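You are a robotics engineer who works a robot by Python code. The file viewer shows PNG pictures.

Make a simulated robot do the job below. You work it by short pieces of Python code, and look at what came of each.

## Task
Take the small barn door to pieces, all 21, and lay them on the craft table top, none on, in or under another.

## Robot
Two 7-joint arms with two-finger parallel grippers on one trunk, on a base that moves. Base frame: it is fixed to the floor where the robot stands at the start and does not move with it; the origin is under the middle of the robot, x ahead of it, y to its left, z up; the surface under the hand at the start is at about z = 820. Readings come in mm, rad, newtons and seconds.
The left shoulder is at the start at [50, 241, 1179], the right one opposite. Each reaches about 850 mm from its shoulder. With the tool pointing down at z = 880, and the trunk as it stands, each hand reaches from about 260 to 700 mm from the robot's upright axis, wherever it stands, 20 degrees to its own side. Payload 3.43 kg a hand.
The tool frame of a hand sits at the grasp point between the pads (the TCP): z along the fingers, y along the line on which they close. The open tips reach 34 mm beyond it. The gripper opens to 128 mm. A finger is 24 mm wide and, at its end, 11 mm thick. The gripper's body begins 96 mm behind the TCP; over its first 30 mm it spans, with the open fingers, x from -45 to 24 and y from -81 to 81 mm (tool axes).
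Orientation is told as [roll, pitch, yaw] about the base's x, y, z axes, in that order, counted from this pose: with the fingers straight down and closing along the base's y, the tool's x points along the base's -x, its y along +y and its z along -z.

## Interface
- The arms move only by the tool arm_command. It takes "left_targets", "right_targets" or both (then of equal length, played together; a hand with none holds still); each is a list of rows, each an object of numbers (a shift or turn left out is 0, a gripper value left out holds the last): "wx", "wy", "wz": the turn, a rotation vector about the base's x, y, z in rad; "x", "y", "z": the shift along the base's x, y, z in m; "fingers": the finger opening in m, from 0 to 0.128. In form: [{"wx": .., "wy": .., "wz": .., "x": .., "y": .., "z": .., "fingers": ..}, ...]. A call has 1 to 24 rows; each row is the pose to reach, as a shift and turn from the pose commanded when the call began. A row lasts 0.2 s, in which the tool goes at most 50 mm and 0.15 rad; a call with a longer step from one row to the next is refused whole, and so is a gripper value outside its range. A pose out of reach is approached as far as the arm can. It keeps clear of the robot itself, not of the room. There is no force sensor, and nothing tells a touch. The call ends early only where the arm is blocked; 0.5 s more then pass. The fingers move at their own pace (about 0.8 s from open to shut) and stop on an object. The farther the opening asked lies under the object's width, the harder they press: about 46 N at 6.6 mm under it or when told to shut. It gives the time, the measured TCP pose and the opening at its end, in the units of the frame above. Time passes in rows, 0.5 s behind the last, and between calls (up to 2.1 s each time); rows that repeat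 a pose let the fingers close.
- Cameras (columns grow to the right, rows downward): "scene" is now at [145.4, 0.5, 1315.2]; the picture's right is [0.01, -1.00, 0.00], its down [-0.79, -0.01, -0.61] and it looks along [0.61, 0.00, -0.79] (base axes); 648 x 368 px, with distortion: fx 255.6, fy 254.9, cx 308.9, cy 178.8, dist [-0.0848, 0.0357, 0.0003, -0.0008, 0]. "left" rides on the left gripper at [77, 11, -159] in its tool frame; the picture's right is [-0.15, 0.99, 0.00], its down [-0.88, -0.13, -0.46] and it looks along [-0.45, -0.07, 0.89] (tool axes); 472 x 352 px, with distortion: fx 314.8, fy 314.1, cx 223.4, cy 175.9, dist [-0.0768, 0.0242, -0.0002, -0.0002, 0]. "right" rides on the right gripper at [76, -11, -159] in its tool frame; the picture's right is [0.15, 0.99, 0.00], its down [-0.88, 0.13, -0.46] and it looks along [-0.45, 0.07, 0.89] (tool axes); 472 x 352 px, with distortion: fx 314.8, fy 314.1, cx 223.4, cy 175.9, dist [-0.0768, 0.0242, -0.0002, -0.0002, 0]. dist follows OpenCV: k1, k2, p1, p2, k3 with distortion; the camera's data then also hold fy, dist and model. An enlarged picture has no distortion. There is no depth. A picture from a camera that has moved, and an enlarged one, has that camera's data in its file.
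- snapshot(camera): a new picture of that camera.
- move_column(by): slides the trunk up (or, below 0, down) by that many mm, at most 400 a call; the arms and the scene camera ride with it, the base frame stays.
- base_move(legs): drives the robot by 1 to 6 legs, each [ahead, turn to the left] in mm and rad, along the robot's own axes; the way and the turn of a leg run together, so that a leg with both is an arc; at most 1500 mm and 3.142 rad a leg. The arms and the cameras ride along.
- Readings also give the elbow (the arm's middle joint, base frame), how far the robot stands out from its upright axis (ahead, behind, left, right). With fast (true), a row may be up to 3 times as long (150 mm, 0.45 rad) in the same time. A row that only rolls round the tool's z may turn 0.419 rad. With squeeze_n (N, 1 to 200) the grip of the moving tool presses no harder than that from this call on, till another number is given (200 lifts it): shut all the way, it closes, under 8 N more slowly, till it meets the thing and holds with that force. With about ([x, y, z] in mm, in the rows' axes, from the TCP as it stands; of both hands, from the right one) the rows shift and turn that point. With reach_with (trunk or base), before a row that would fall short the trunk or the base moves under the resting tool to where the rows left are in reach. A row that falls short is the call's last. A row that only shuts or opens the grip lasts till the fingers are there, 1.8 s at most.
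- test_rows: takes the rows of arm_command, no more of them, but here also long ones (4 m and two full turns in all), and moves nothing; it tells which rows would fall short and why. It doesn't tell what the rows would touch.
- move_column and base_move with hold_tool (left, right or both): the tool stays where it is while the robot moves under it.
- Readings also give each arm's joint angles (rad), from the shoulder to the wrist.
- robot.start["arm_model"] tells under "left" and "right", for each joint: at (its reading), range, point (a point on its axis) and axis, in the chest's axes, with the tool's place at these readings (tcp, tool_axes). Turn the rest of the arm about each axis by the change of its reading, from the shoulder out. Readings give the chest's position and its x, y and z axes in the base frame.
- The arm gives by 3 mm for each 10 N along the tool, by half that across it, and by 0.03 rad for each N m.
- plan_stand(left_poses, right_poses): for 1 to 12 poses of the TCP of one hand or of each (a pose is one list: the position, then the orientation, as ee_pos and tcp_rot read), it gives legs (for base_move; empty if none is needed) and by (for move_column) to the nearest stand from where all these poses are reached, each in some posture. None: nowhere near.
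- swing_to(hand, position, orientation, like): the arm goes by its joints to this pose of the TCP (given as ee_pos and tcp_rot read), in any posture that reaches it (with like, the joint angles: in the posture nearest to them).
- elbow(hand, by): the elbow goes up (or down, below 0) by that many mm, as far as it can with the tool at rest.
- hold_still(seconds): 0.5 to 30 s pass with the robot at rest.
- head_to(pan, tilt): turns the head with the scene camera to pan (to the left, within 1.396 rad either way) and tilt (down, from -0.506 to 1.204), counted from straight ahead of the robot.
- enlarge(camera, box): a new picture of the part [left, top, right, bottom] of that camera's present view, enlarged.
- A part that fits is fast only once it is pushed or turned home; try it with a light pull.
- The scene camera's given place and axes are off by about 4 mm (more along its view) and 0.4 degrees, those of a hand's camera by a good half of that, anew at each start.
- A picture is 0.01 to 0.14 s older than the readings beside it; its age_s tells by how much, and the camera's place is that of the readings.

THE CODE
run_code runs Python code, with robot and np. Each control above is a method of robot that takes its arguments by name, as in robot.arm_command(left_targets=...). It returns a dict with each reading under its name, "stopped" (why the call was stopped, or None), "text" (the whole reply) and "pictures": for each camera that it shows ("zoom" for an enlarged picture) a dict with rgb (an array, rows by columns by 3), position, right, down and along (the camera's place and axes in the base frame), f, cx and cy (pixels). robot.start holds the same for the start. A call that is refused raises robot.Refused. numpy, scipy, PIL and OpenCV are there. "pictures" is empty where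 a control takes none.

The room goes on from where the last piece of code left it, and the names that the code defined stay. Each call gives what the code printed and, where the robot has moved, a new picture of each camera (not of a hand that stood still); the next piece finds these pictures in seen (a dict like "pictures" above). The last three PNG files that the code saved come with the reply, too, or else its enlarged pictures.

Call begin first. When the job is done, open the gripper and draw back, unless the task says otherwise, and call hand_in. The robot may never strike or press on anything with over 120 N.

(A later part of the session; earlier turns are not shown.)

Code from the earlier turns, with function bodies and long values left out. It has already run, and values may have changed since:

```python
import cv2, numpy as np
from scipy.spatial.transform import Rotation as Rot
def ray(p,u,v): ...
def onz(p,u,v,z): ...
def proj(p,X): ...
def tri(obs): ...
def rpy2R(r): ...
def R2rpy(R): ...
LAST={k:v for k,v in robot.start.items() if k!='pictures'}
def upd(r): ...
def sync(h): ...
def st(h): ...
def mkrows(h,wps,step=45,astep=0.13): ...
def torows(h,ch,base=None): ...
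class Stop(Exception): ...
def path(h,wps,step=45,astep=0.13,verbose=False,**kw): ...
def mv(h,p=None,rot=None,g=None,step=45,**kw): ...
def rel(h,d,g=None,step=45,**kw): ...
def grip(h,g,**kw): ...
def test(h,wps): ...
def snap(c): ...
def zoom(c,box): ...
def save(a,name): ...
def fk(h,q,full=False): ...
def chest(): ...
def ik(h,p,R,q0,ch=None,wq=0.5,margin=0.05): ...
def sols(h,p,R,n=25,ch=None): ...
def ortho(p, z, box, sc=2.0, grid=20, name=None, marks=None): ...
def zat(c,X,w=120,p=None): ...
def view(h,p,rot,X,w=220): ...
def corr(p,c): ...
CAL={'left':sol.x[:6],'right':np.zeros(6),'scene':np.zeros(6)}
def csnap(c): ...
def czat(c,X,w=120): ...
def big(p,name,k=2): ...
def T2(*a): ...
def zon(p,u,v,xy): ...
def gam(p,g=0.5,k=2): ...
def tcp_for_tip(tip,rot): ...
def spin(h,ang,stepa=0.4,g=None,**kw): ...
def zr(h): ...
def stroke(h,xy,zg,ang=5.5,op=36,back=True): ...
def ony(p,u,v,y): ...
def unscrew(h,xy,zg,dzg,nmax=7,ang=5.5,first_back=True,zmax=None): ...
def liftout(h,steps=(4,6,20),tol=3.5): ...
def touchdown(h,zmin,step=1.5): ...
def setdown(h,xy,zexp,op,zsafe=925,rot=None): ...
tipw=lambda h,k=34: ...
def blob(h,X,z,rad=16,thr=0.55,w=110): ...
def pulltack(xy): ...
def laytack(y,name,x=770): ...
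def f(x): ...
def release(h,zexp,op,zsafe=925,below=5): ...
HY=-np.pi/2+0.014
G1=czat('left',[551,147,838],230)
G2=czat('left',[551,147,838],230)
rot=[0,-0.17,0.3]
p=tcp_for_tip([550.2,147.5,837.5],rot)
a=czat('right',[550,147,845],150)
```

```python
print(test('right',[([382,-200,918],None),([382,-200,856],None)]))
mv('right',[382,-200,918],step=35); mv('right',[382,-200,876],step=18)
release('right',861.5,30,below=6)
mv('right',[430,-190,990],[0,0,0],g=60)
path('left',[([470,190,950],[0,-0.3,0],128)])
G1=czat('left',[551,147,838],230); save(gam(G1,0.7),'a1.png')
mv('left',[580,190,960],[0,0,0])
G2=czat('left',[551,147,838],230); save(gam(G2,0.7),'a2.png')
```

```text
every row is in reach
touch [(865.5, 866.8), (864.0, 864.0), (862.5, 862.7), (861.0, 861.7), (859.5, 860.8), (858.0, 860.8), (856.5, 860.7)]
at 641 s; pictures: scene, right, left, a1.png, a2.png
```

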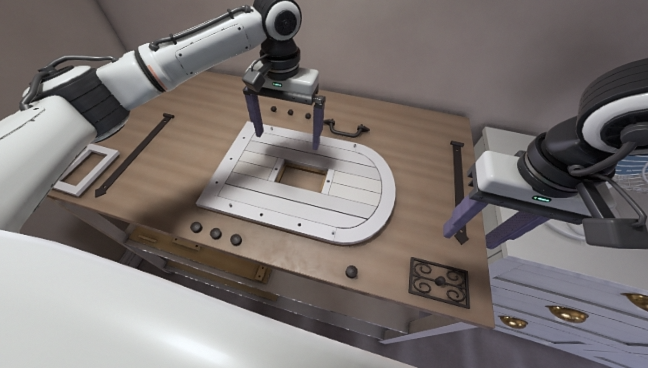

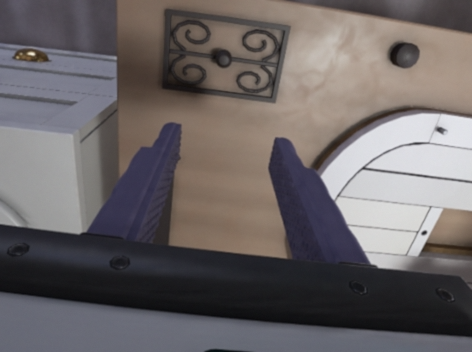

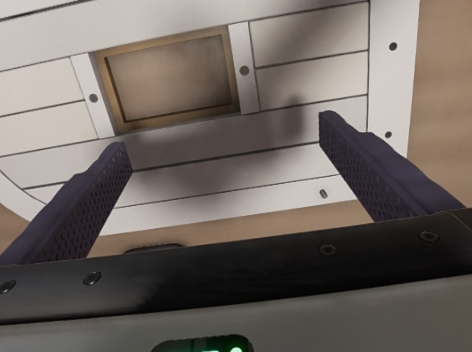

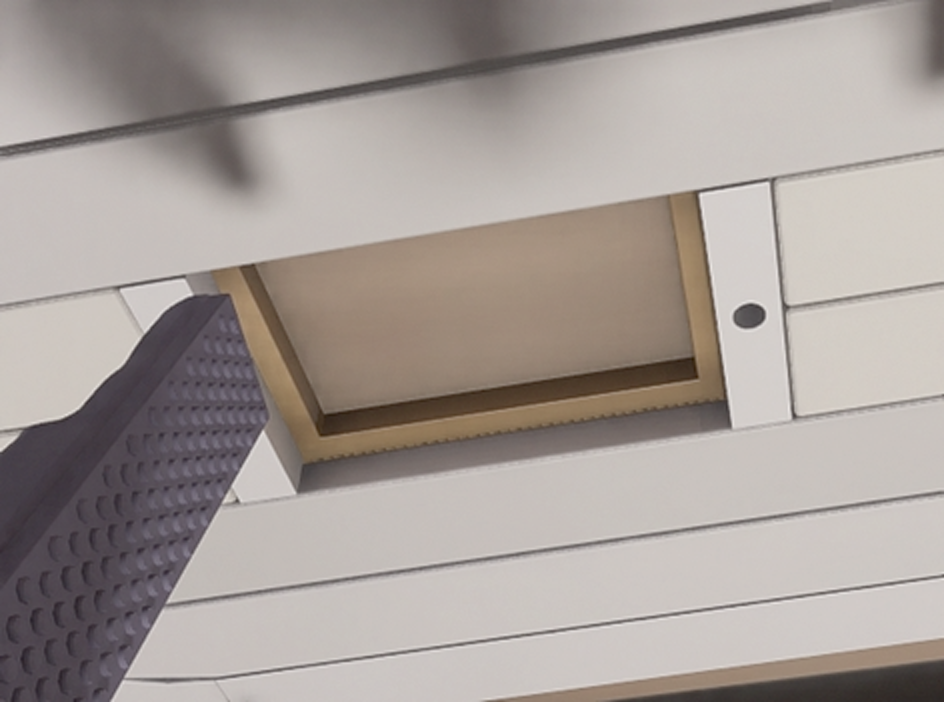

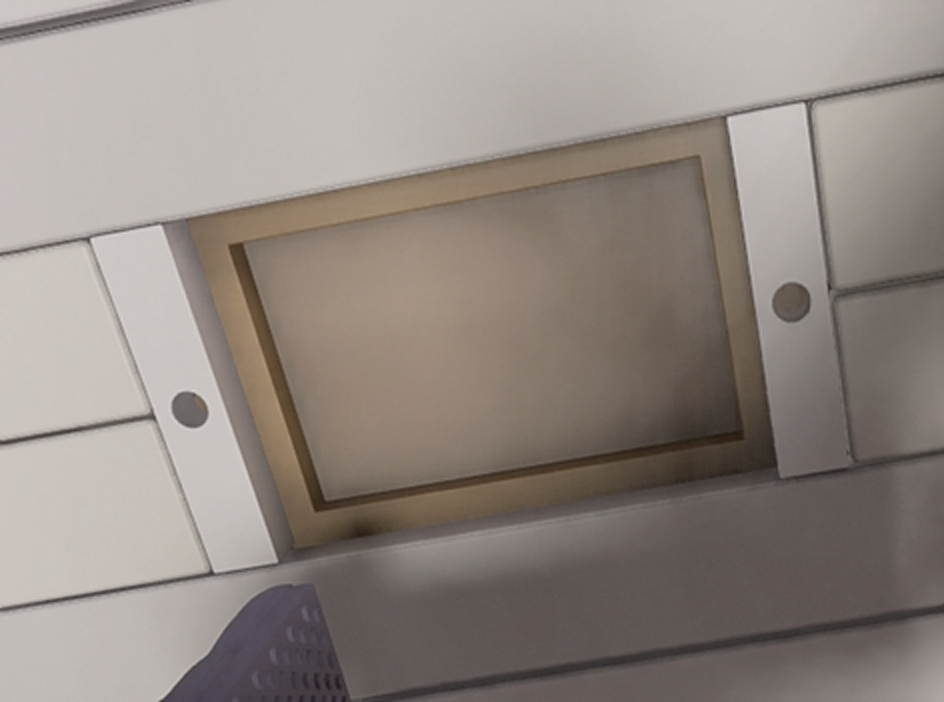

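```python
mv('left',[500,147,930],[0,0,HY],g=120,verbose=True)
a=czat('left',[480,147,843],300); ortho(a,843,(395,600,60,240),5,grid=10,name='o.png')
b=czat('left',[505,222,843],80); ortho(b,843,(465,530,195,250),16,grid=5,name='o2.png')
```

```text
left pos [499.1 147.  928.5] rot [0.007, -0.001, -1.556] w 119.8 (cmd [500. 147. 930.])
at 643 s; pictures: scene, left, o.png, o2.png
```

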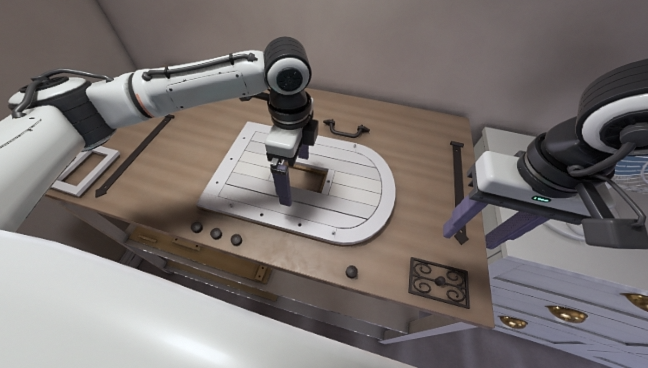

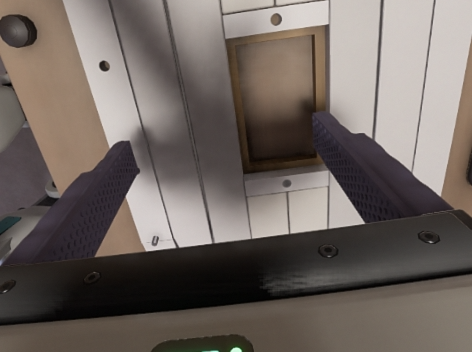

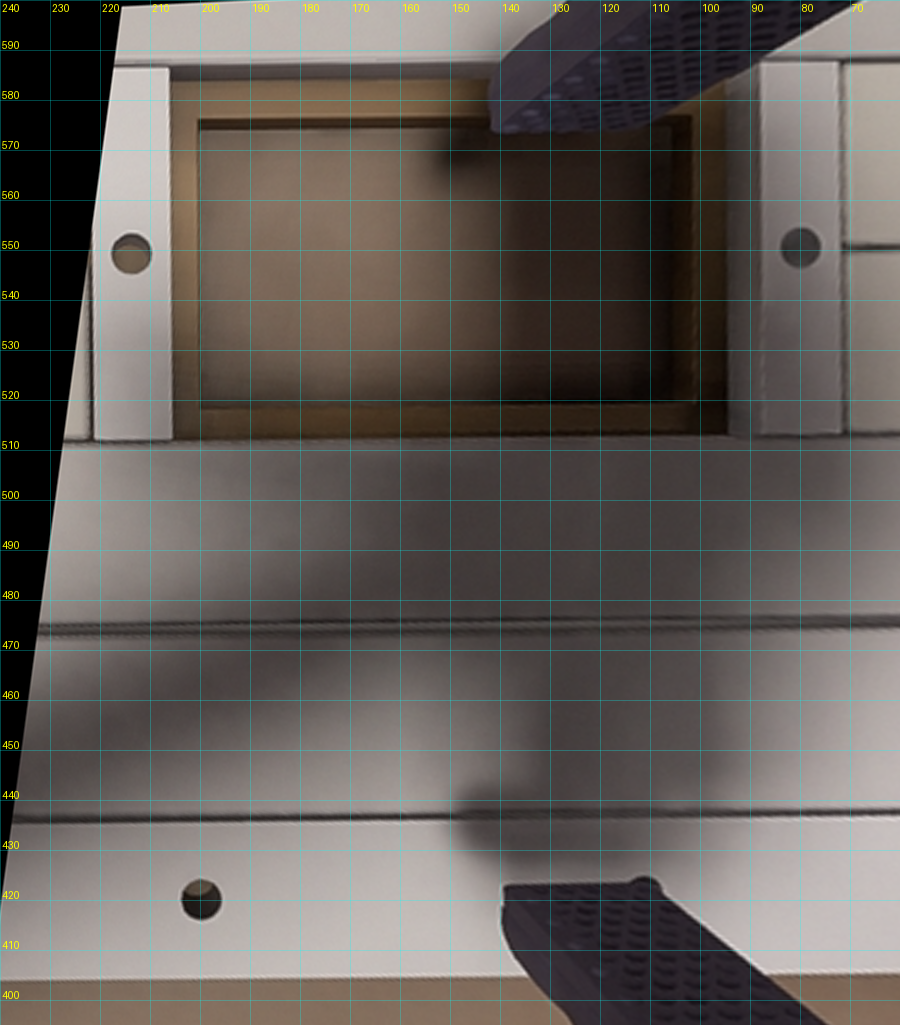

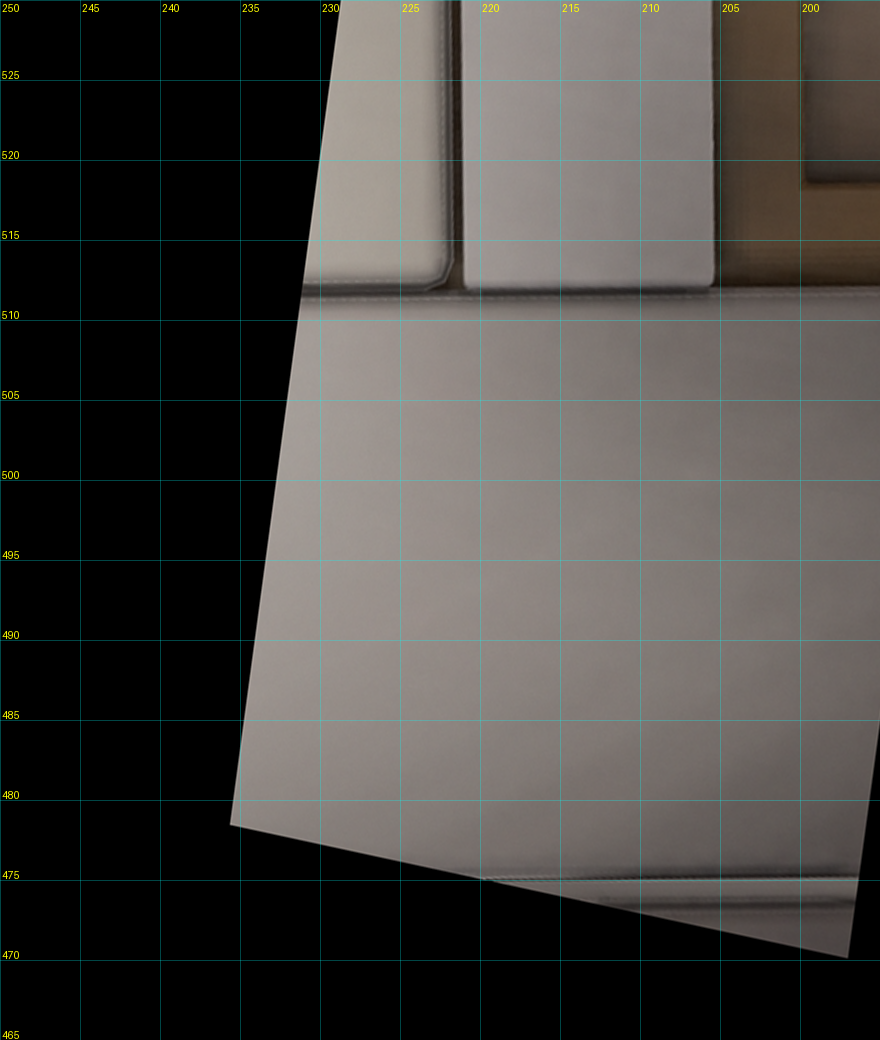

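```python
HY=-np.pi/2+0.009
mv('left',[458.3,143,900],[0,0,HY],g=120); mv('left',[458.3,143,880],step=12); mv('left',[458.3,143,867],step=4,verbose=True)
grip('left',0,squeeze_n=10); path('left',[(None,None,0)]*2); print(st('left'))
a=czat('left',[490,143,840],220); save(gam(a,0.7),'a1.png')
```

```text
left pos [459.5 141.  866. ] rot [0.002, -0.002, -1.564] w 119.8 (cmd [458.3 143.  867. ])
left pos [457.1 141.8 866.1] rot [-0.003, -0.003, -1.563] w 107.5 (cmd [458.3 143.  867. ])
at 652 s; pictures: scene, left, a1.png
```

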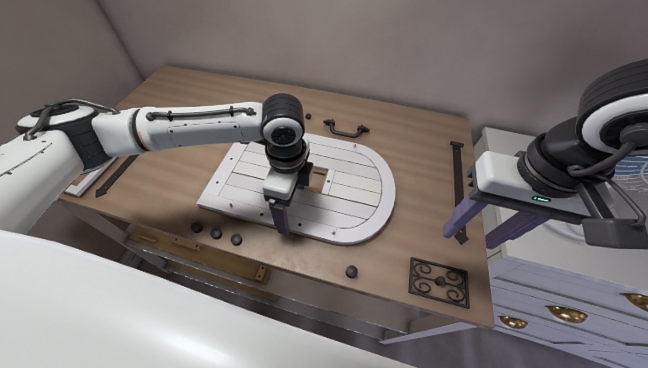

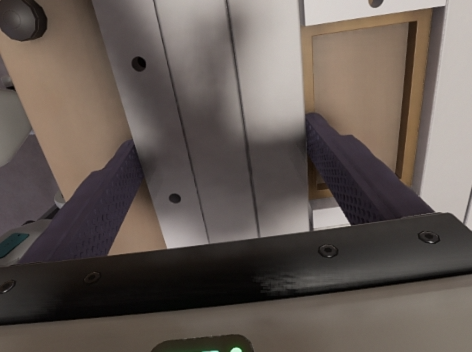

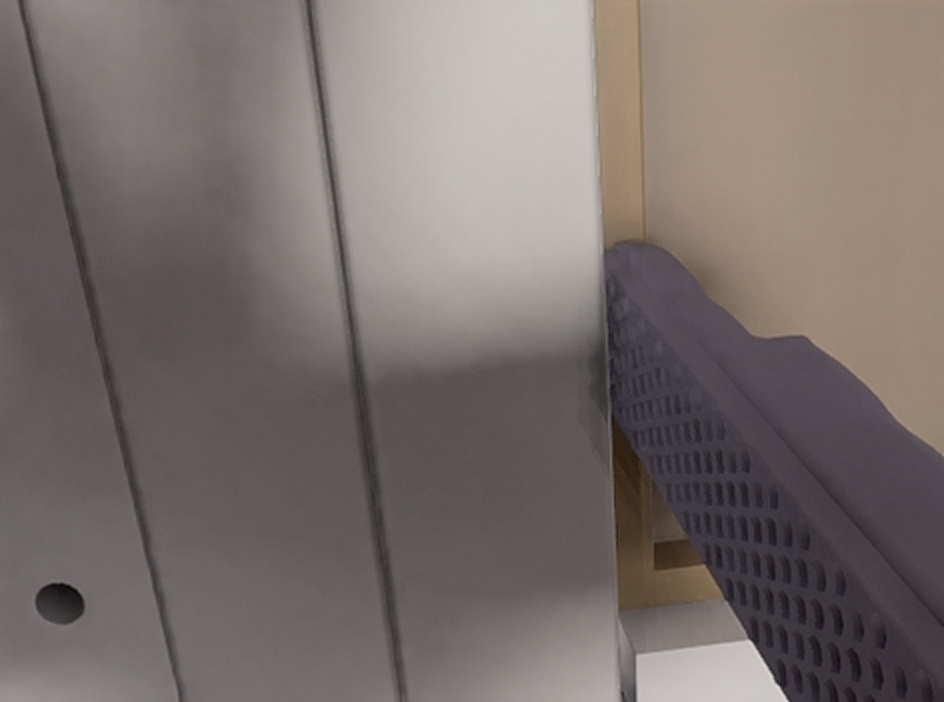

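```python
mv('right',[490,-70,930],[0,-0.6,1.15],g=128,verbose=True)
PIV=np.array([404.2,143,836.]); Rg=rpy2R([0,0,HY])
def clamp_pose(phi,w):
    Rr=Rot.from_rotvec([0,-phi,0]).as_matrix()
    return PIV+Rr@np.array([w/2,0,31.0]),Rr@Rg
ims=[]
for phi in (0.03,0.06):
    p,Rq=clamp_pose(phi,LAST['left_gripper_width']); path('left',[(p,Rq,0)],astep=0.015); print(phi,st('left'))
    ims.append(czat('right',[495,143,843],150)['rgb'])
save(np.hstack(ims),'a1.png')
a=czat('left',[490,143,840],220); save(gam(a,0.7),'a2.png')
```

```text
right pos [490.8 -71.  930.7] rot [-0.004, -0.6, 1.155] w 127.7 (cmd [490. -70. 930.])
0.03 left pos [456.1 142.3 867.9] rot [0.024, -0.001, -1.56] w 107.5 (cmd [456.9 143.  868.6])
0.06 left pos [454.9 141.2 869.6] rot [0.055, 0.001, -1.559] w 107.9 (cmd [456.  143.  870.2])
at 659 s; pictures: scene, right, left, a1.png, a2.png
```

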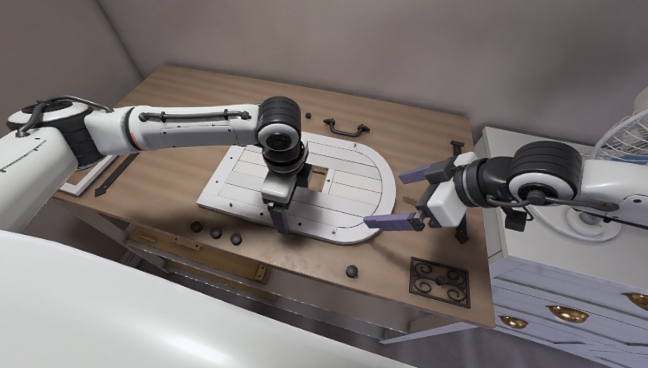

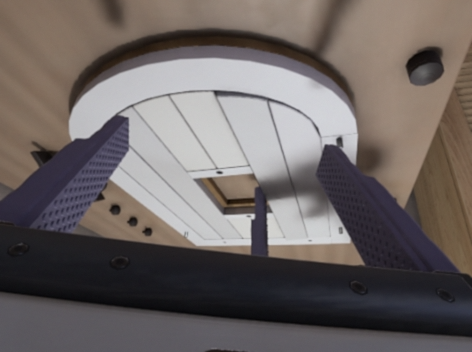

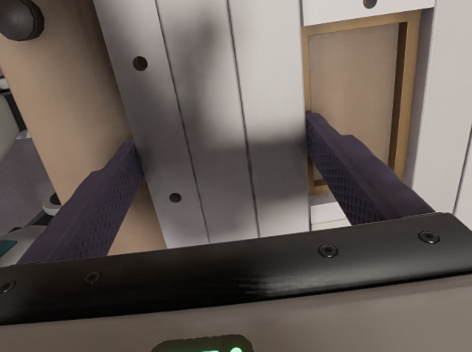

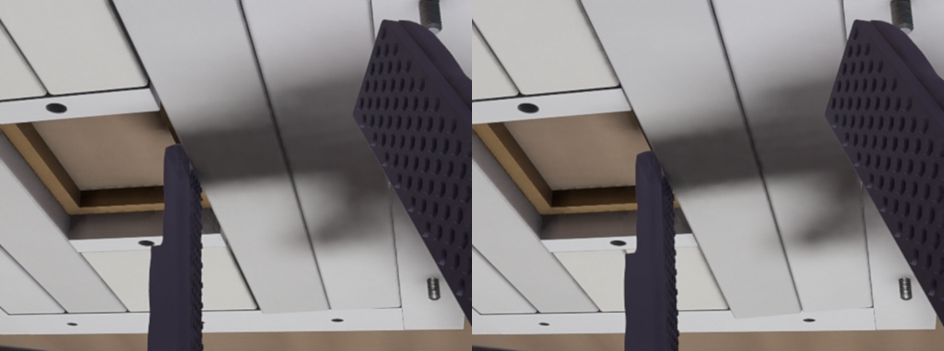

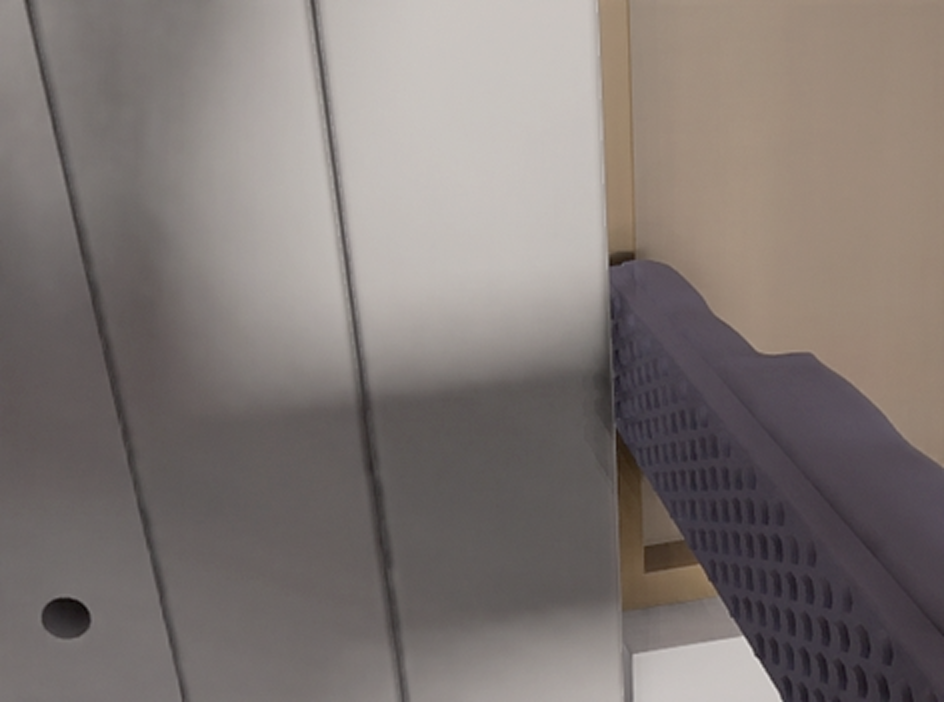

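```python
for phi in (0.09,):
    p,Rq=clamp_pose(phi,LAST['left_gripper_width']); path('left',[(p,Rq,0)],astep=0.015); print(phi,st('left'))
a=zoom('right',[190,60,350,180]); save(gam(a,0.9),'a1.png'); E1=corr(a,CAL['right'])
a=zoom('scene',[195,130,295,215]); save(gam(a,0.9,1.5),'a2.png')
```

```text
0.09 left pos [454.2 142.3 870.1] rot [0.083, 0.002, -1.562] w 108.0 (cmd [455.1 143.  871.7])
at 662 s; pictures: scene, a1.png, a2.png
```

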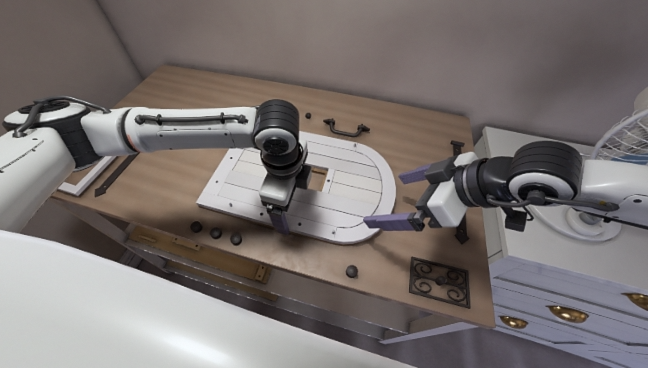

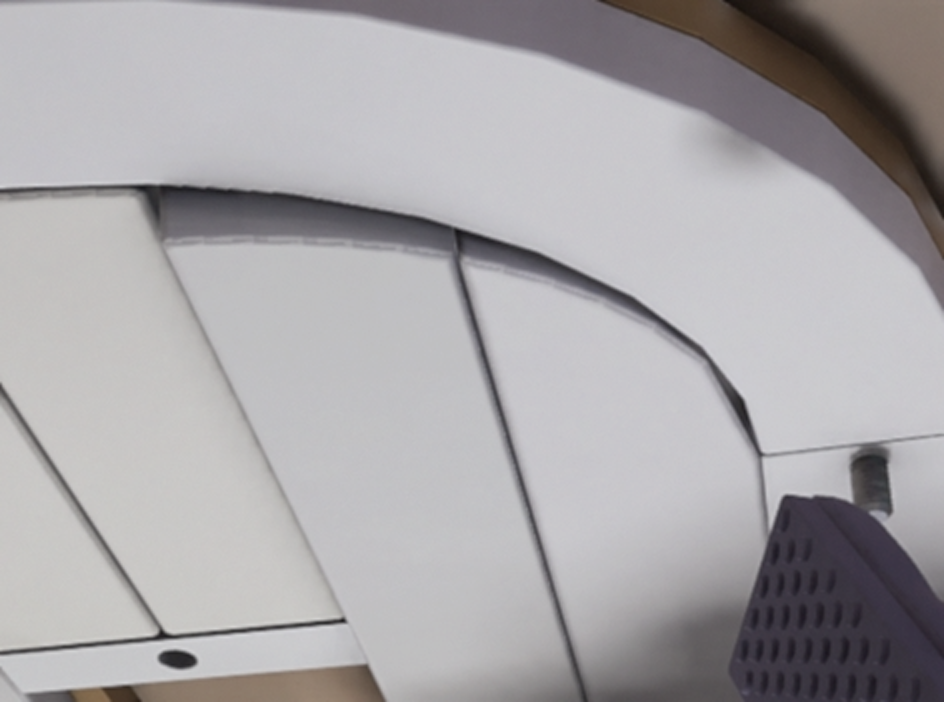

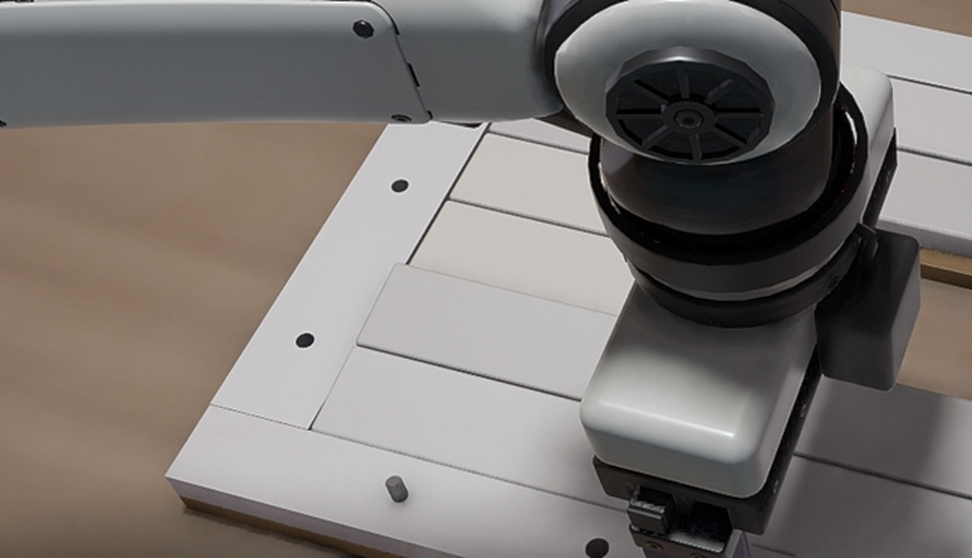

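```python
for phi in (0.12,0.15,0.18,0.21,0.24):
    p,Rq=clamp_pose(phi,LAST['left_gripper_width']); path('left',[(p,Rq,0)],astep=0.015); print(phi,st('left'))
    if LAST['left_gripper_width']<100: break
a=zoom('right',[190,60,350,180]); save(gam(a,0.9),'a1.png'); E1=corr(a,CAL['right'])
a=zoom('scene',[195,130,295,215]); save(gam(a,0.9,1.5),'a2.png')
```

```text
0.12 left pos [453.6 141.4 871.9] rot [0.11, -0.004, -1.558] w 108.1 (cmd [454.1 143.  873.2])
0.15 left pos [450.9 143.3 873.7] rot [0.143, -0.004, -1.558] w 108.6 (cmd [453.  143.  874.7])
0.18 left pos [452.5 141.9 874.5] rot [0.171, -0.004, -1.557] w 108.6 (cmd [452.1 143.  876.2])
0.21 left pos [451.1 140.9 875.9] rot [0.206, -0.008, -1.558] w 108.7 (cmd [450.8 143.  877.6])
0.24 left pos [448.6 142.  878.2] rot [0.233, -0.008, -1.558] w 108.9 (cmd [449.6 143.  879. ])
at 669 s; pictures: scene, left, a1.png, a2.png
```

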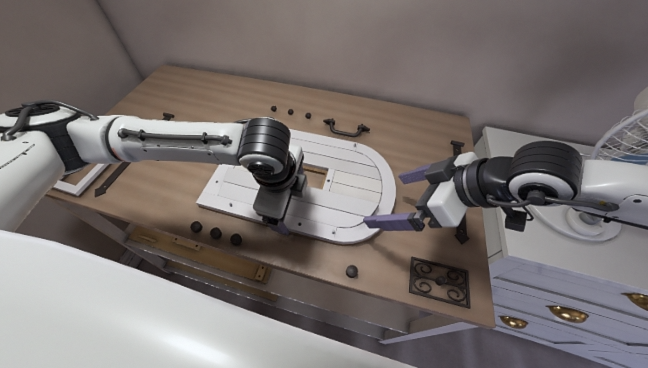

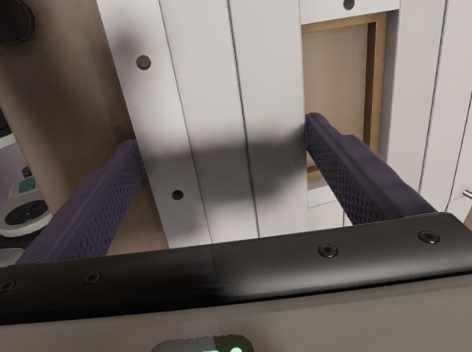

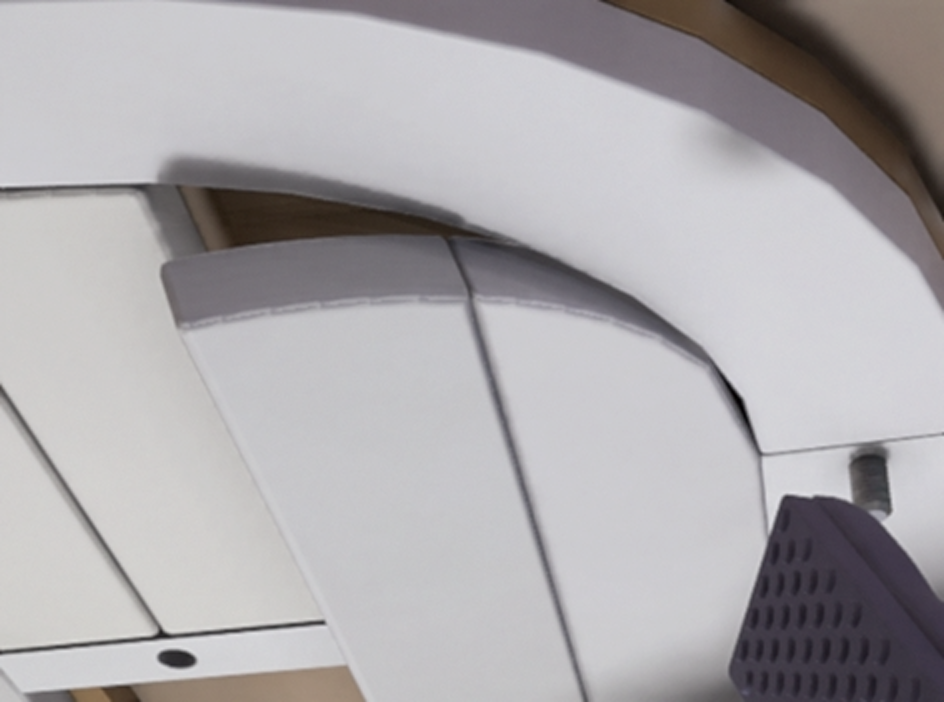

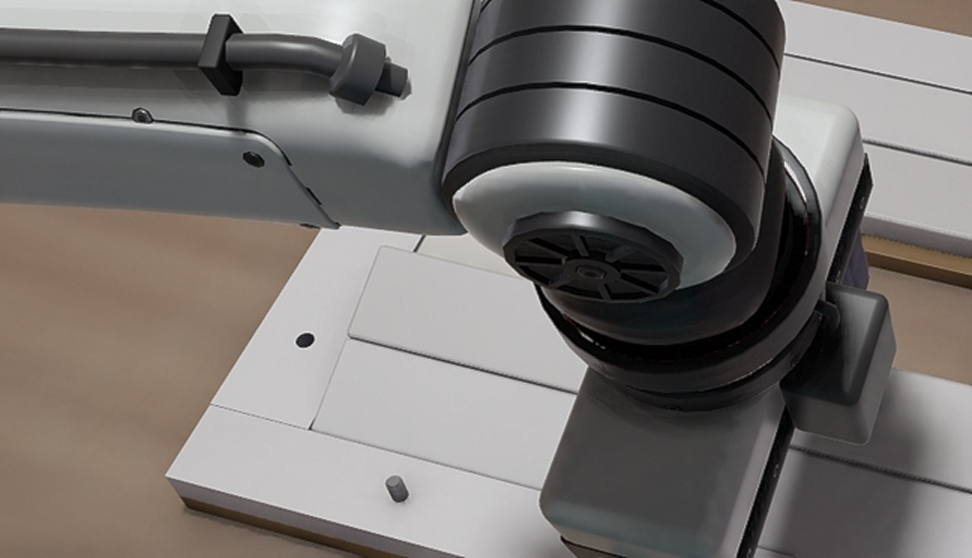

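```python
for phi in (0.27,0.30):
    p,Rq=clamp_pose(phi,LAST['left_gripper_width']); path('left',[(p,Rq,0)],astep=0.015); print(phi,st('left'))
def clamp_pose2(phi,psi,w):
    Rr=Rot.from_rotvec([0,-phi,0]).as_matrix()@Rot.from_rotvec([0,0,psi]).as_matrix()
    return PIV+Rr@np.array([w/2,0,31.0]),Rr@Rg
ims=[]
for psi in (0.04,0.08):
    p,Rq=clamp_pose2(0.30,psi,LAST['left_gripper_width']); path('left',[(p,Rq,0)],astep=0.015); print(psi,st('left'))
    ims.append(zoom('right',[190,60,350,180])['rgb'])
save(np.hstack(ims),'a1.png')
a=zoom('scene',[195,130,295,215]); save(gam(a,0.9,1.5),'a2.png')
```

```text
0.27 left pos [447.1 141.7 878.2] rot [0.262, -0.003, -1.559] w 108.9 (cmd [448.4 143.  880.4])
0.3 left pos [446.  141.2 880.6] rot [0.295, -0.001, -1.562] w 108.7 (cmd [447.1 143.  881.7])
0.04 left pos [445.3 142.9 881. ] rot [0.294, -0.017, -1.542] w 108.6 (cmd [446.9 145.2 881.7])
0.08 left pos [445.7 143.9 880.7] rot [0.293, -0.031, -1.503] w 109.6 (cmd [446.7 147.3 881.6])
at 676 s; pictures: scene, left, a1.png, a2.png
```

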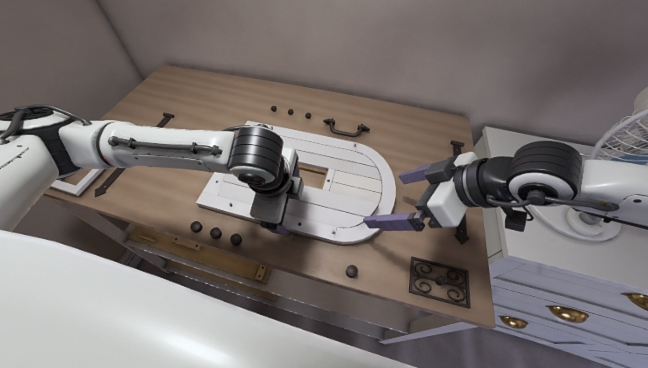

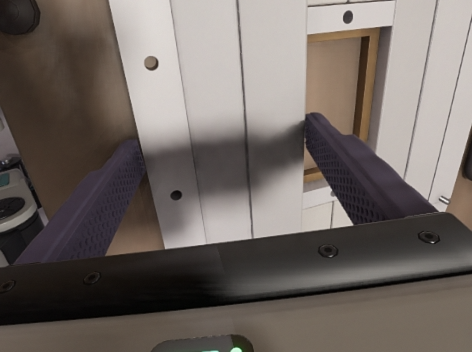

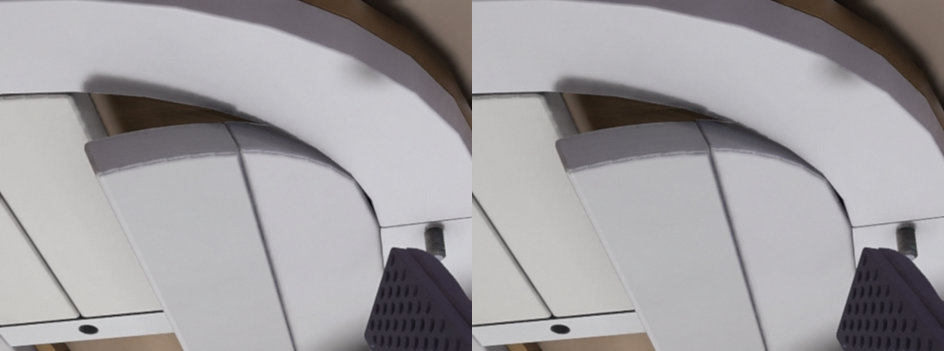

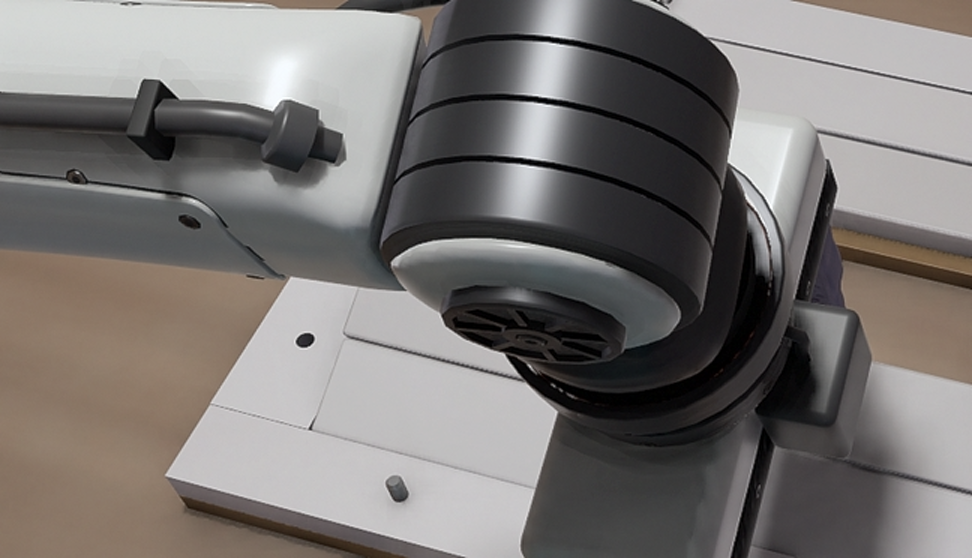

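```python
E1=corr(zoom('right',[190,60,350,180]),CAL['right']); big(E1,'a1.png')
mv('right',[490,-90,960],[0,-0.2,0.5],g=100); mv('right',[510,-40,945],[0,0,0],verbose=True)
E2=czat('right',[500,-30,860],170); big(E2,'a2.png')
```

```text
right pos [511.7 -40.4 946.2] rot [-0.001, 0.009, 0.001] w 99.3 (cmd [510. -40. 945.])
at 682 s; pictures: scene, right, a1.png, a2.png
```

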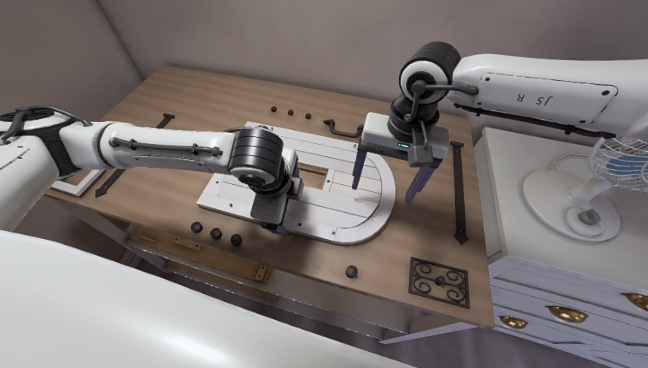

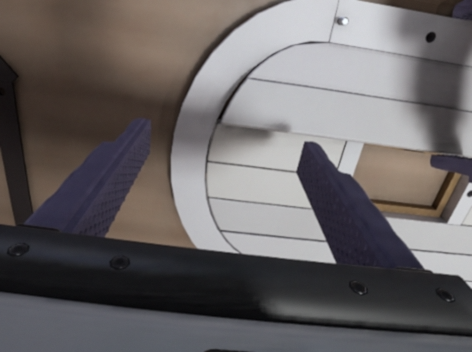

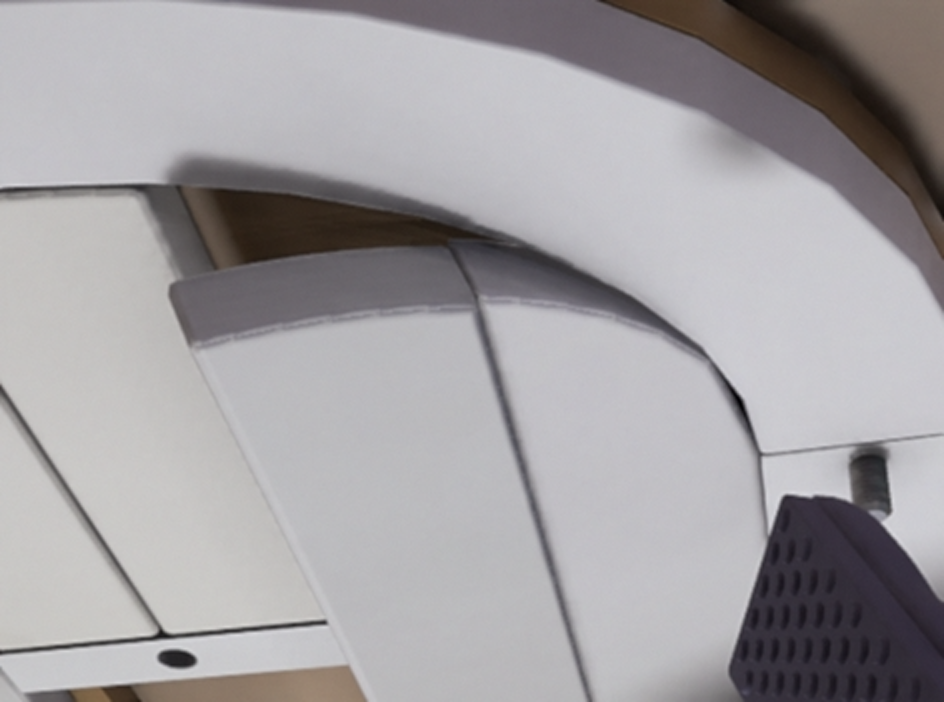

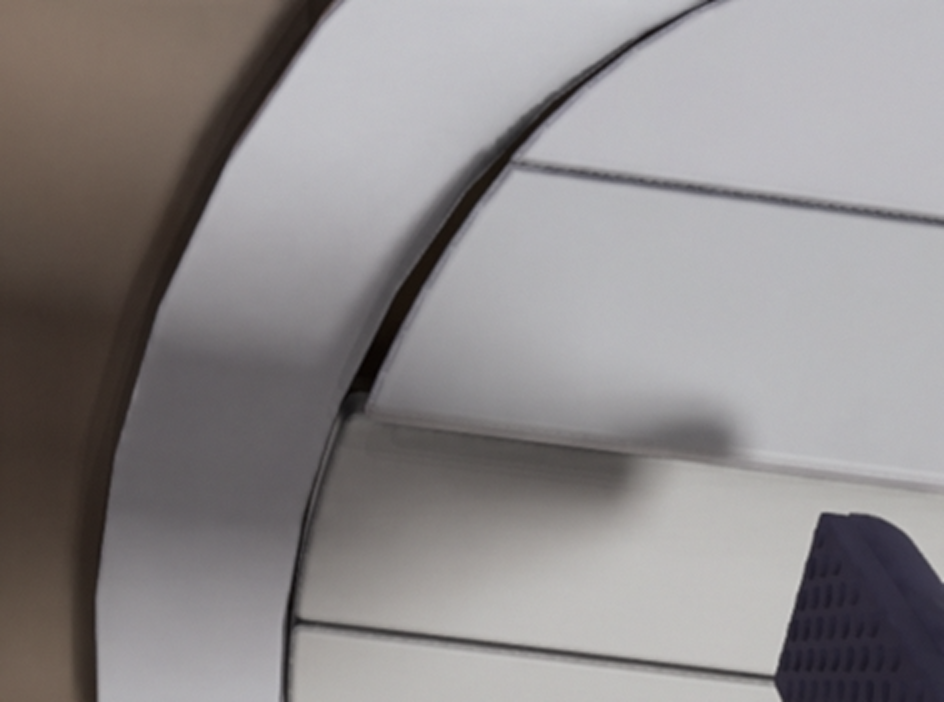

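```python
print('tip top',T2((E1,196,347),(E2,368,412)))
print('joint top',T2((E1,478,300),(E2,513,163)))
X=T2((E1,196,347),(E2,368,412))[0]
mv('right',[X[0]-3,X[1]-22,930],g=0); mv('right',[X[0]-3,X[1]-22,886],step=15,verbose=True); print(st('left'))
```

```text
tip top (array([506.7, -44.1, 869.6]), [0.1, 0.1])
joint top (array([472.7, -28.4, 854.4]), [0.2, 0.2])
right pos [502.8 -66.3 886.6] rot [0.003, 0.0, 0.003] w 0.0 (cmd [503.7 -66.1 886. ])
left pos [445.6 144.3 880.7] rot [0.289, -0.029, -1.496] w 109.6 (cmd [446.7 147.3 881.6])
at 686 s; pictures: scene, right
```

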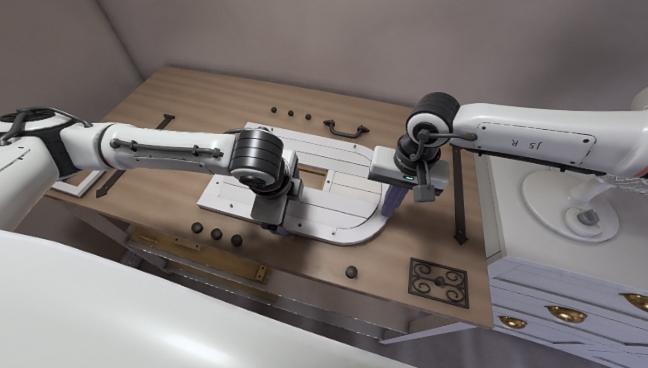

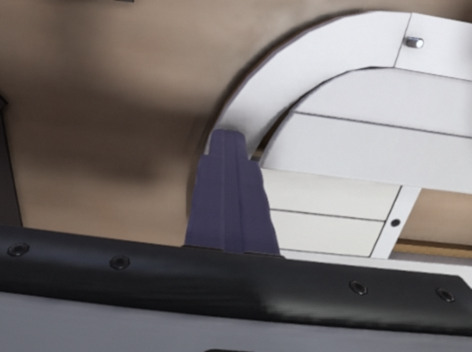

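```python
for phi in (0.325,0.35):
    p,Rq=clamp_pose2(phi,0.08,LAST['left_gripper_width']); path('left',[(p,Rq,0)],astep=0.015); print(phi,st('left'))
rel('right',[-2,0,2])
ims=[]
for y in (-57,-53,-49,-45):
    mv('right',[501.7,y,888],step=2); print(st('right'),LAST['left_ee_pos'],LAST['left_gripper_width'])
    ims.append(zoom('right',[200,60,400,210])['rgb'])
    if LAST['left_gripper_width']<104: break
while len(ims)<4: ims.append(ims[-1])
save(np.vstack([np.hstack(ims[:2]),np.hstack(ims[2:])]),'a1.png')
a=zoom('scene',[195,130,295,215]); save(gam(a,0.9,1.5),'a2.png')
```

```text
0.325 left pos [445.8 146.5 880.8] rot [0.313, -0.032, -1.499] w 109.6 (cmd [446.1 147.4 882.8])
0.35 left pos [442.4 145.6 882.6] rot [0.345, -0.028, -1.495] w 109.5 (cmd [444.9 147.4 883.9])
right pos [500.7 -56.9 889.1] rot [0.003, 0.0, 0.003] w 0.0 (cmd [501.7 -57.  888. ]) [442.4, 145.8, 882.5] 109.5
right pos [501.1 -55.7 889.3] rot [0.001, -0.002, -0.001] w 0.0 (cmd [501.7 -53.  888. ]) [442.5, 145.8, 882.5] 109.5
right pos [501.9 -52.6 889.1] rot [-0.008, -0.002, -0.002] w 0.0 (cmd [501.7 -49.  888. ]) [442.3, 146.0, 882.7] 109.8
right pos [502.9 -48.6 888.6] rot [-0.008, -0.002, -0.002] w 0.0 (cmd [501.7 -45.  888. ]) [441.8, 146.6, 883.2] 109.7
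at 695 s; pictures: scene, right, a1.png, a2.png
```

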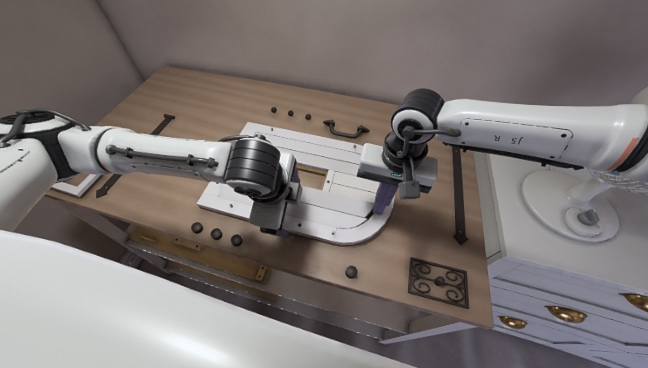

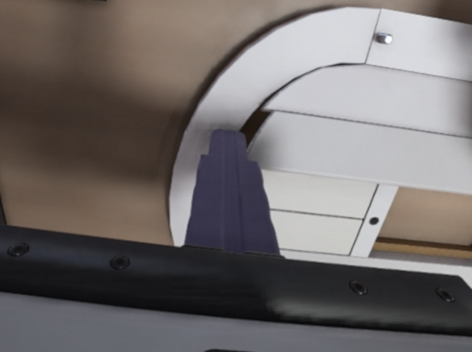

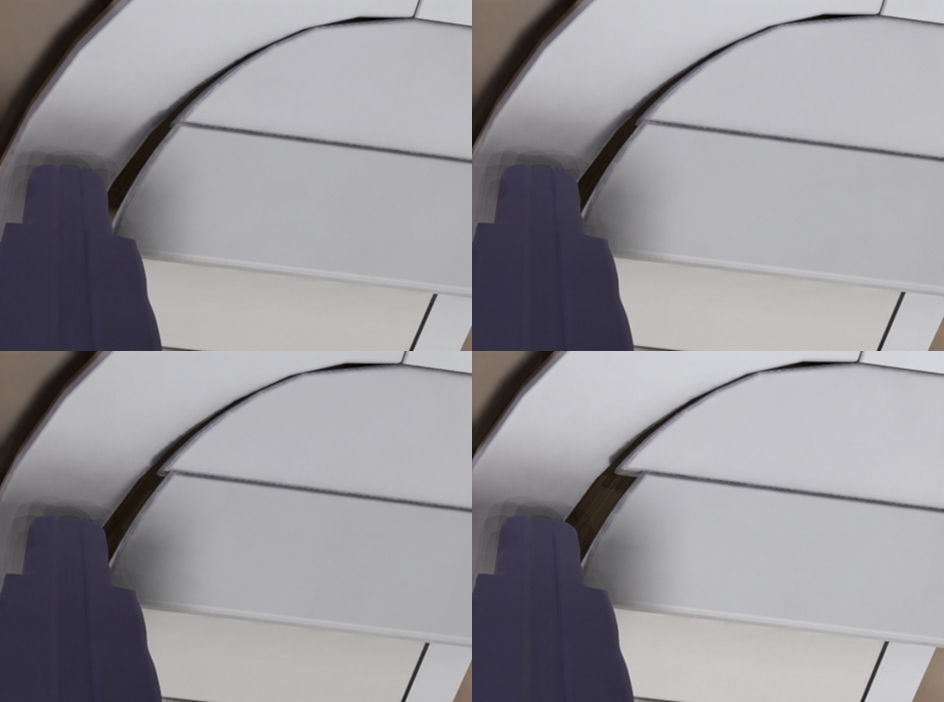

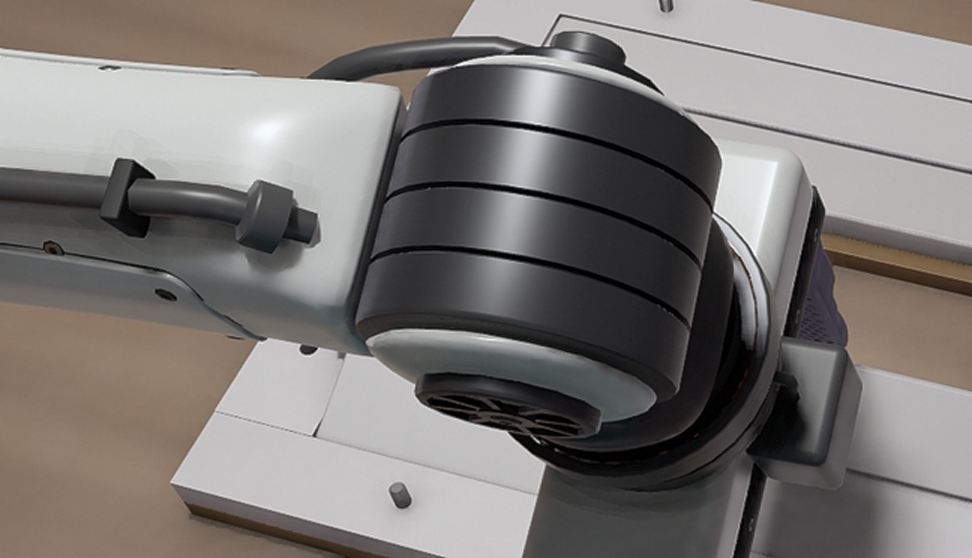

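```python
for y in (-42,-39):
    mv('right',[501.7,y,888],step=2); print(st('right'),LAST['left_ee_pos'],LAST['left_gripper_width'])
a=zoom('right',[200,60,400,210])
mv('right',[501.7,-60,890],step=6); mv('right',[501.7,-70,940]); mv('right',[490,-70,930],[0,-0.6,1.15],g=128)
b=zoom('right',[190,60,350,180])
for phi in (0.32,0.29,0.26,0.23):
    p,Rq=clamp_pose2(phi,0.08,LAST['left_gripper_width']); path('left',[(p,Rq,0)],astep=0.015); print(phi,st('left'))
c=zoom('right',[190,60,350,180]); d=zoom('right',[190,160,350,280])
save(np.vstack([np.hstack([a['rgb'],b['rgb']]),np.hstack([c['rgb'],d['rgb']])]),'a1.png')
a=zoom('scene',[195,130,295,215]); save(gam(a,0.9,1.5),'a2.png')
```

```text
right pos [502.1 -46.1 888.6] rot [-0.008, -0.002, -0.002] w 0.0 (cmd [501.7 -42.  888. ]) [441.8, 146.6, 883.2] 109.6
right pos [501.5 -43.3 887.8] rot [-0.008, -0.002, -0.002] w 0.0 (cmd [501.7 -39.  888. ]) [441.8, 146.6, 883.2] 109.6
0.32 left pos [417.7 143.4 872. ] rot [0.32, -0.033, -1.486] w 32.0 (cmd [416.1 144.8 872.6])
0.29 left pos [412.6 143.5 872. ] rot [0.303, -0.03, -1.484] w 17.8 (cmd [410.6 144.3 870.3])
0.26 left pos [404.  143.1 867.7] rot [0.265, -0.026, -1.49] w 0.1 (cmd [404.8 143.7 868.2])
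0.23 left pos [397.3 141.6 865.9] rot [0.233, -0.02, -1.487] w 0.1 (cmd [397.2 143.  866.2])
at 713 s; pictures: scene, right, left, a1.png, a2.png
```

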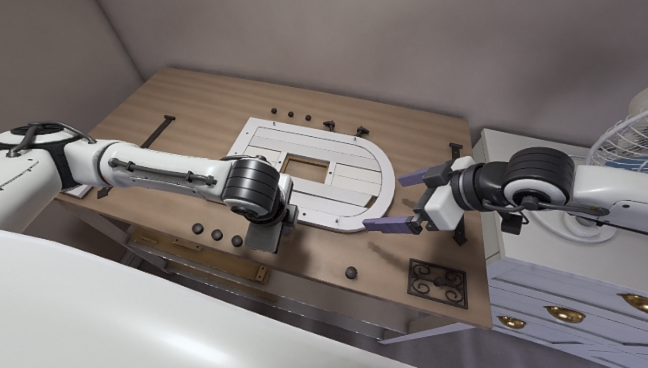

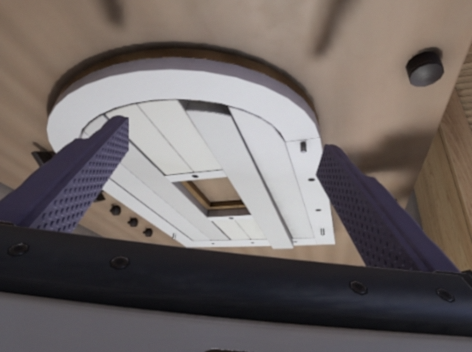

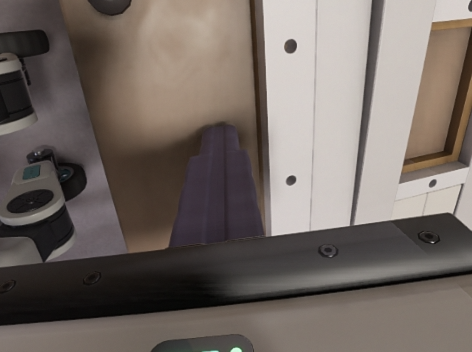

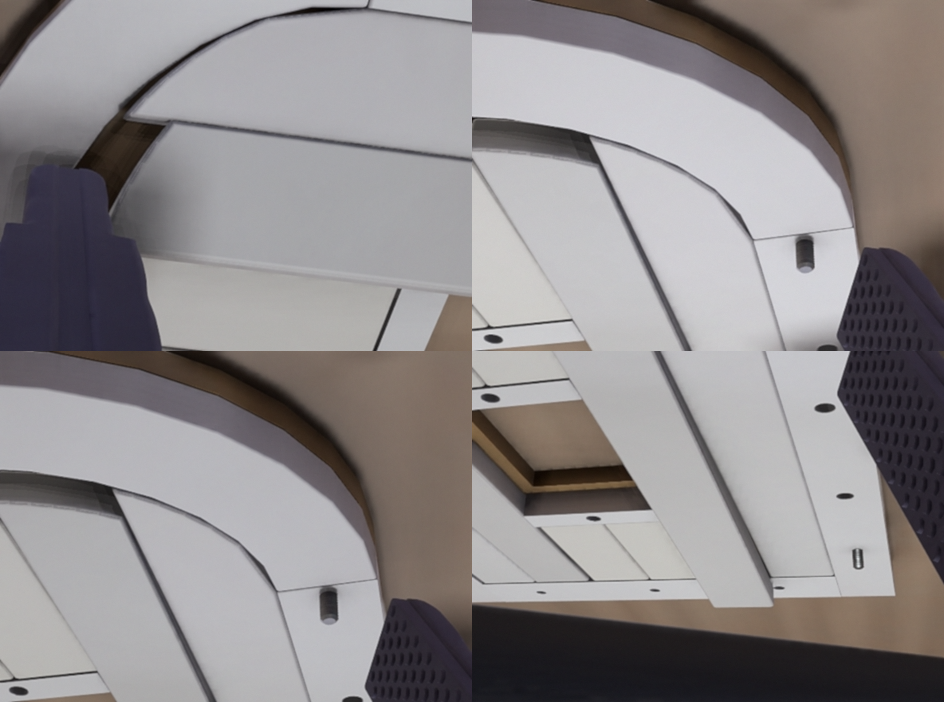

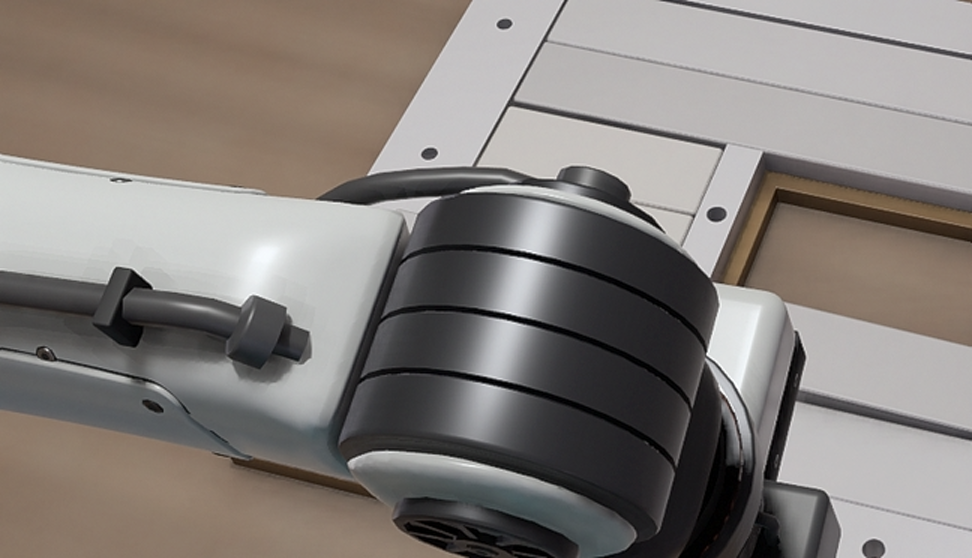

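```python
rel('left',[-8,0,3],step=5); rel('left',[0,0,70],step=25)
mv('right',[450,-190,990],[0,0,0],g=60)
mv('left',[530,170,1010],[0,0,HY],g=128,squeeze_n=200,verbose=True)
a=csnap('left'); ortho(a,843,(400,740,-100,260),2.5,grid=20,name='o.png')
mv('left',[520,290,960],[0,0,HY])
b=csnap('left'); ortho(b,843,(410,620,120,380),4,grid=10,name='o2.png')
```

```text
left pos [ 532.6  168.7 1010.9] rot [-0.001, -0.005, -1.568] w 127.4 (cmd [ 530.  170. 1010.])
at 719 s; pictures: scene, right, left, o.png, o2.png
```

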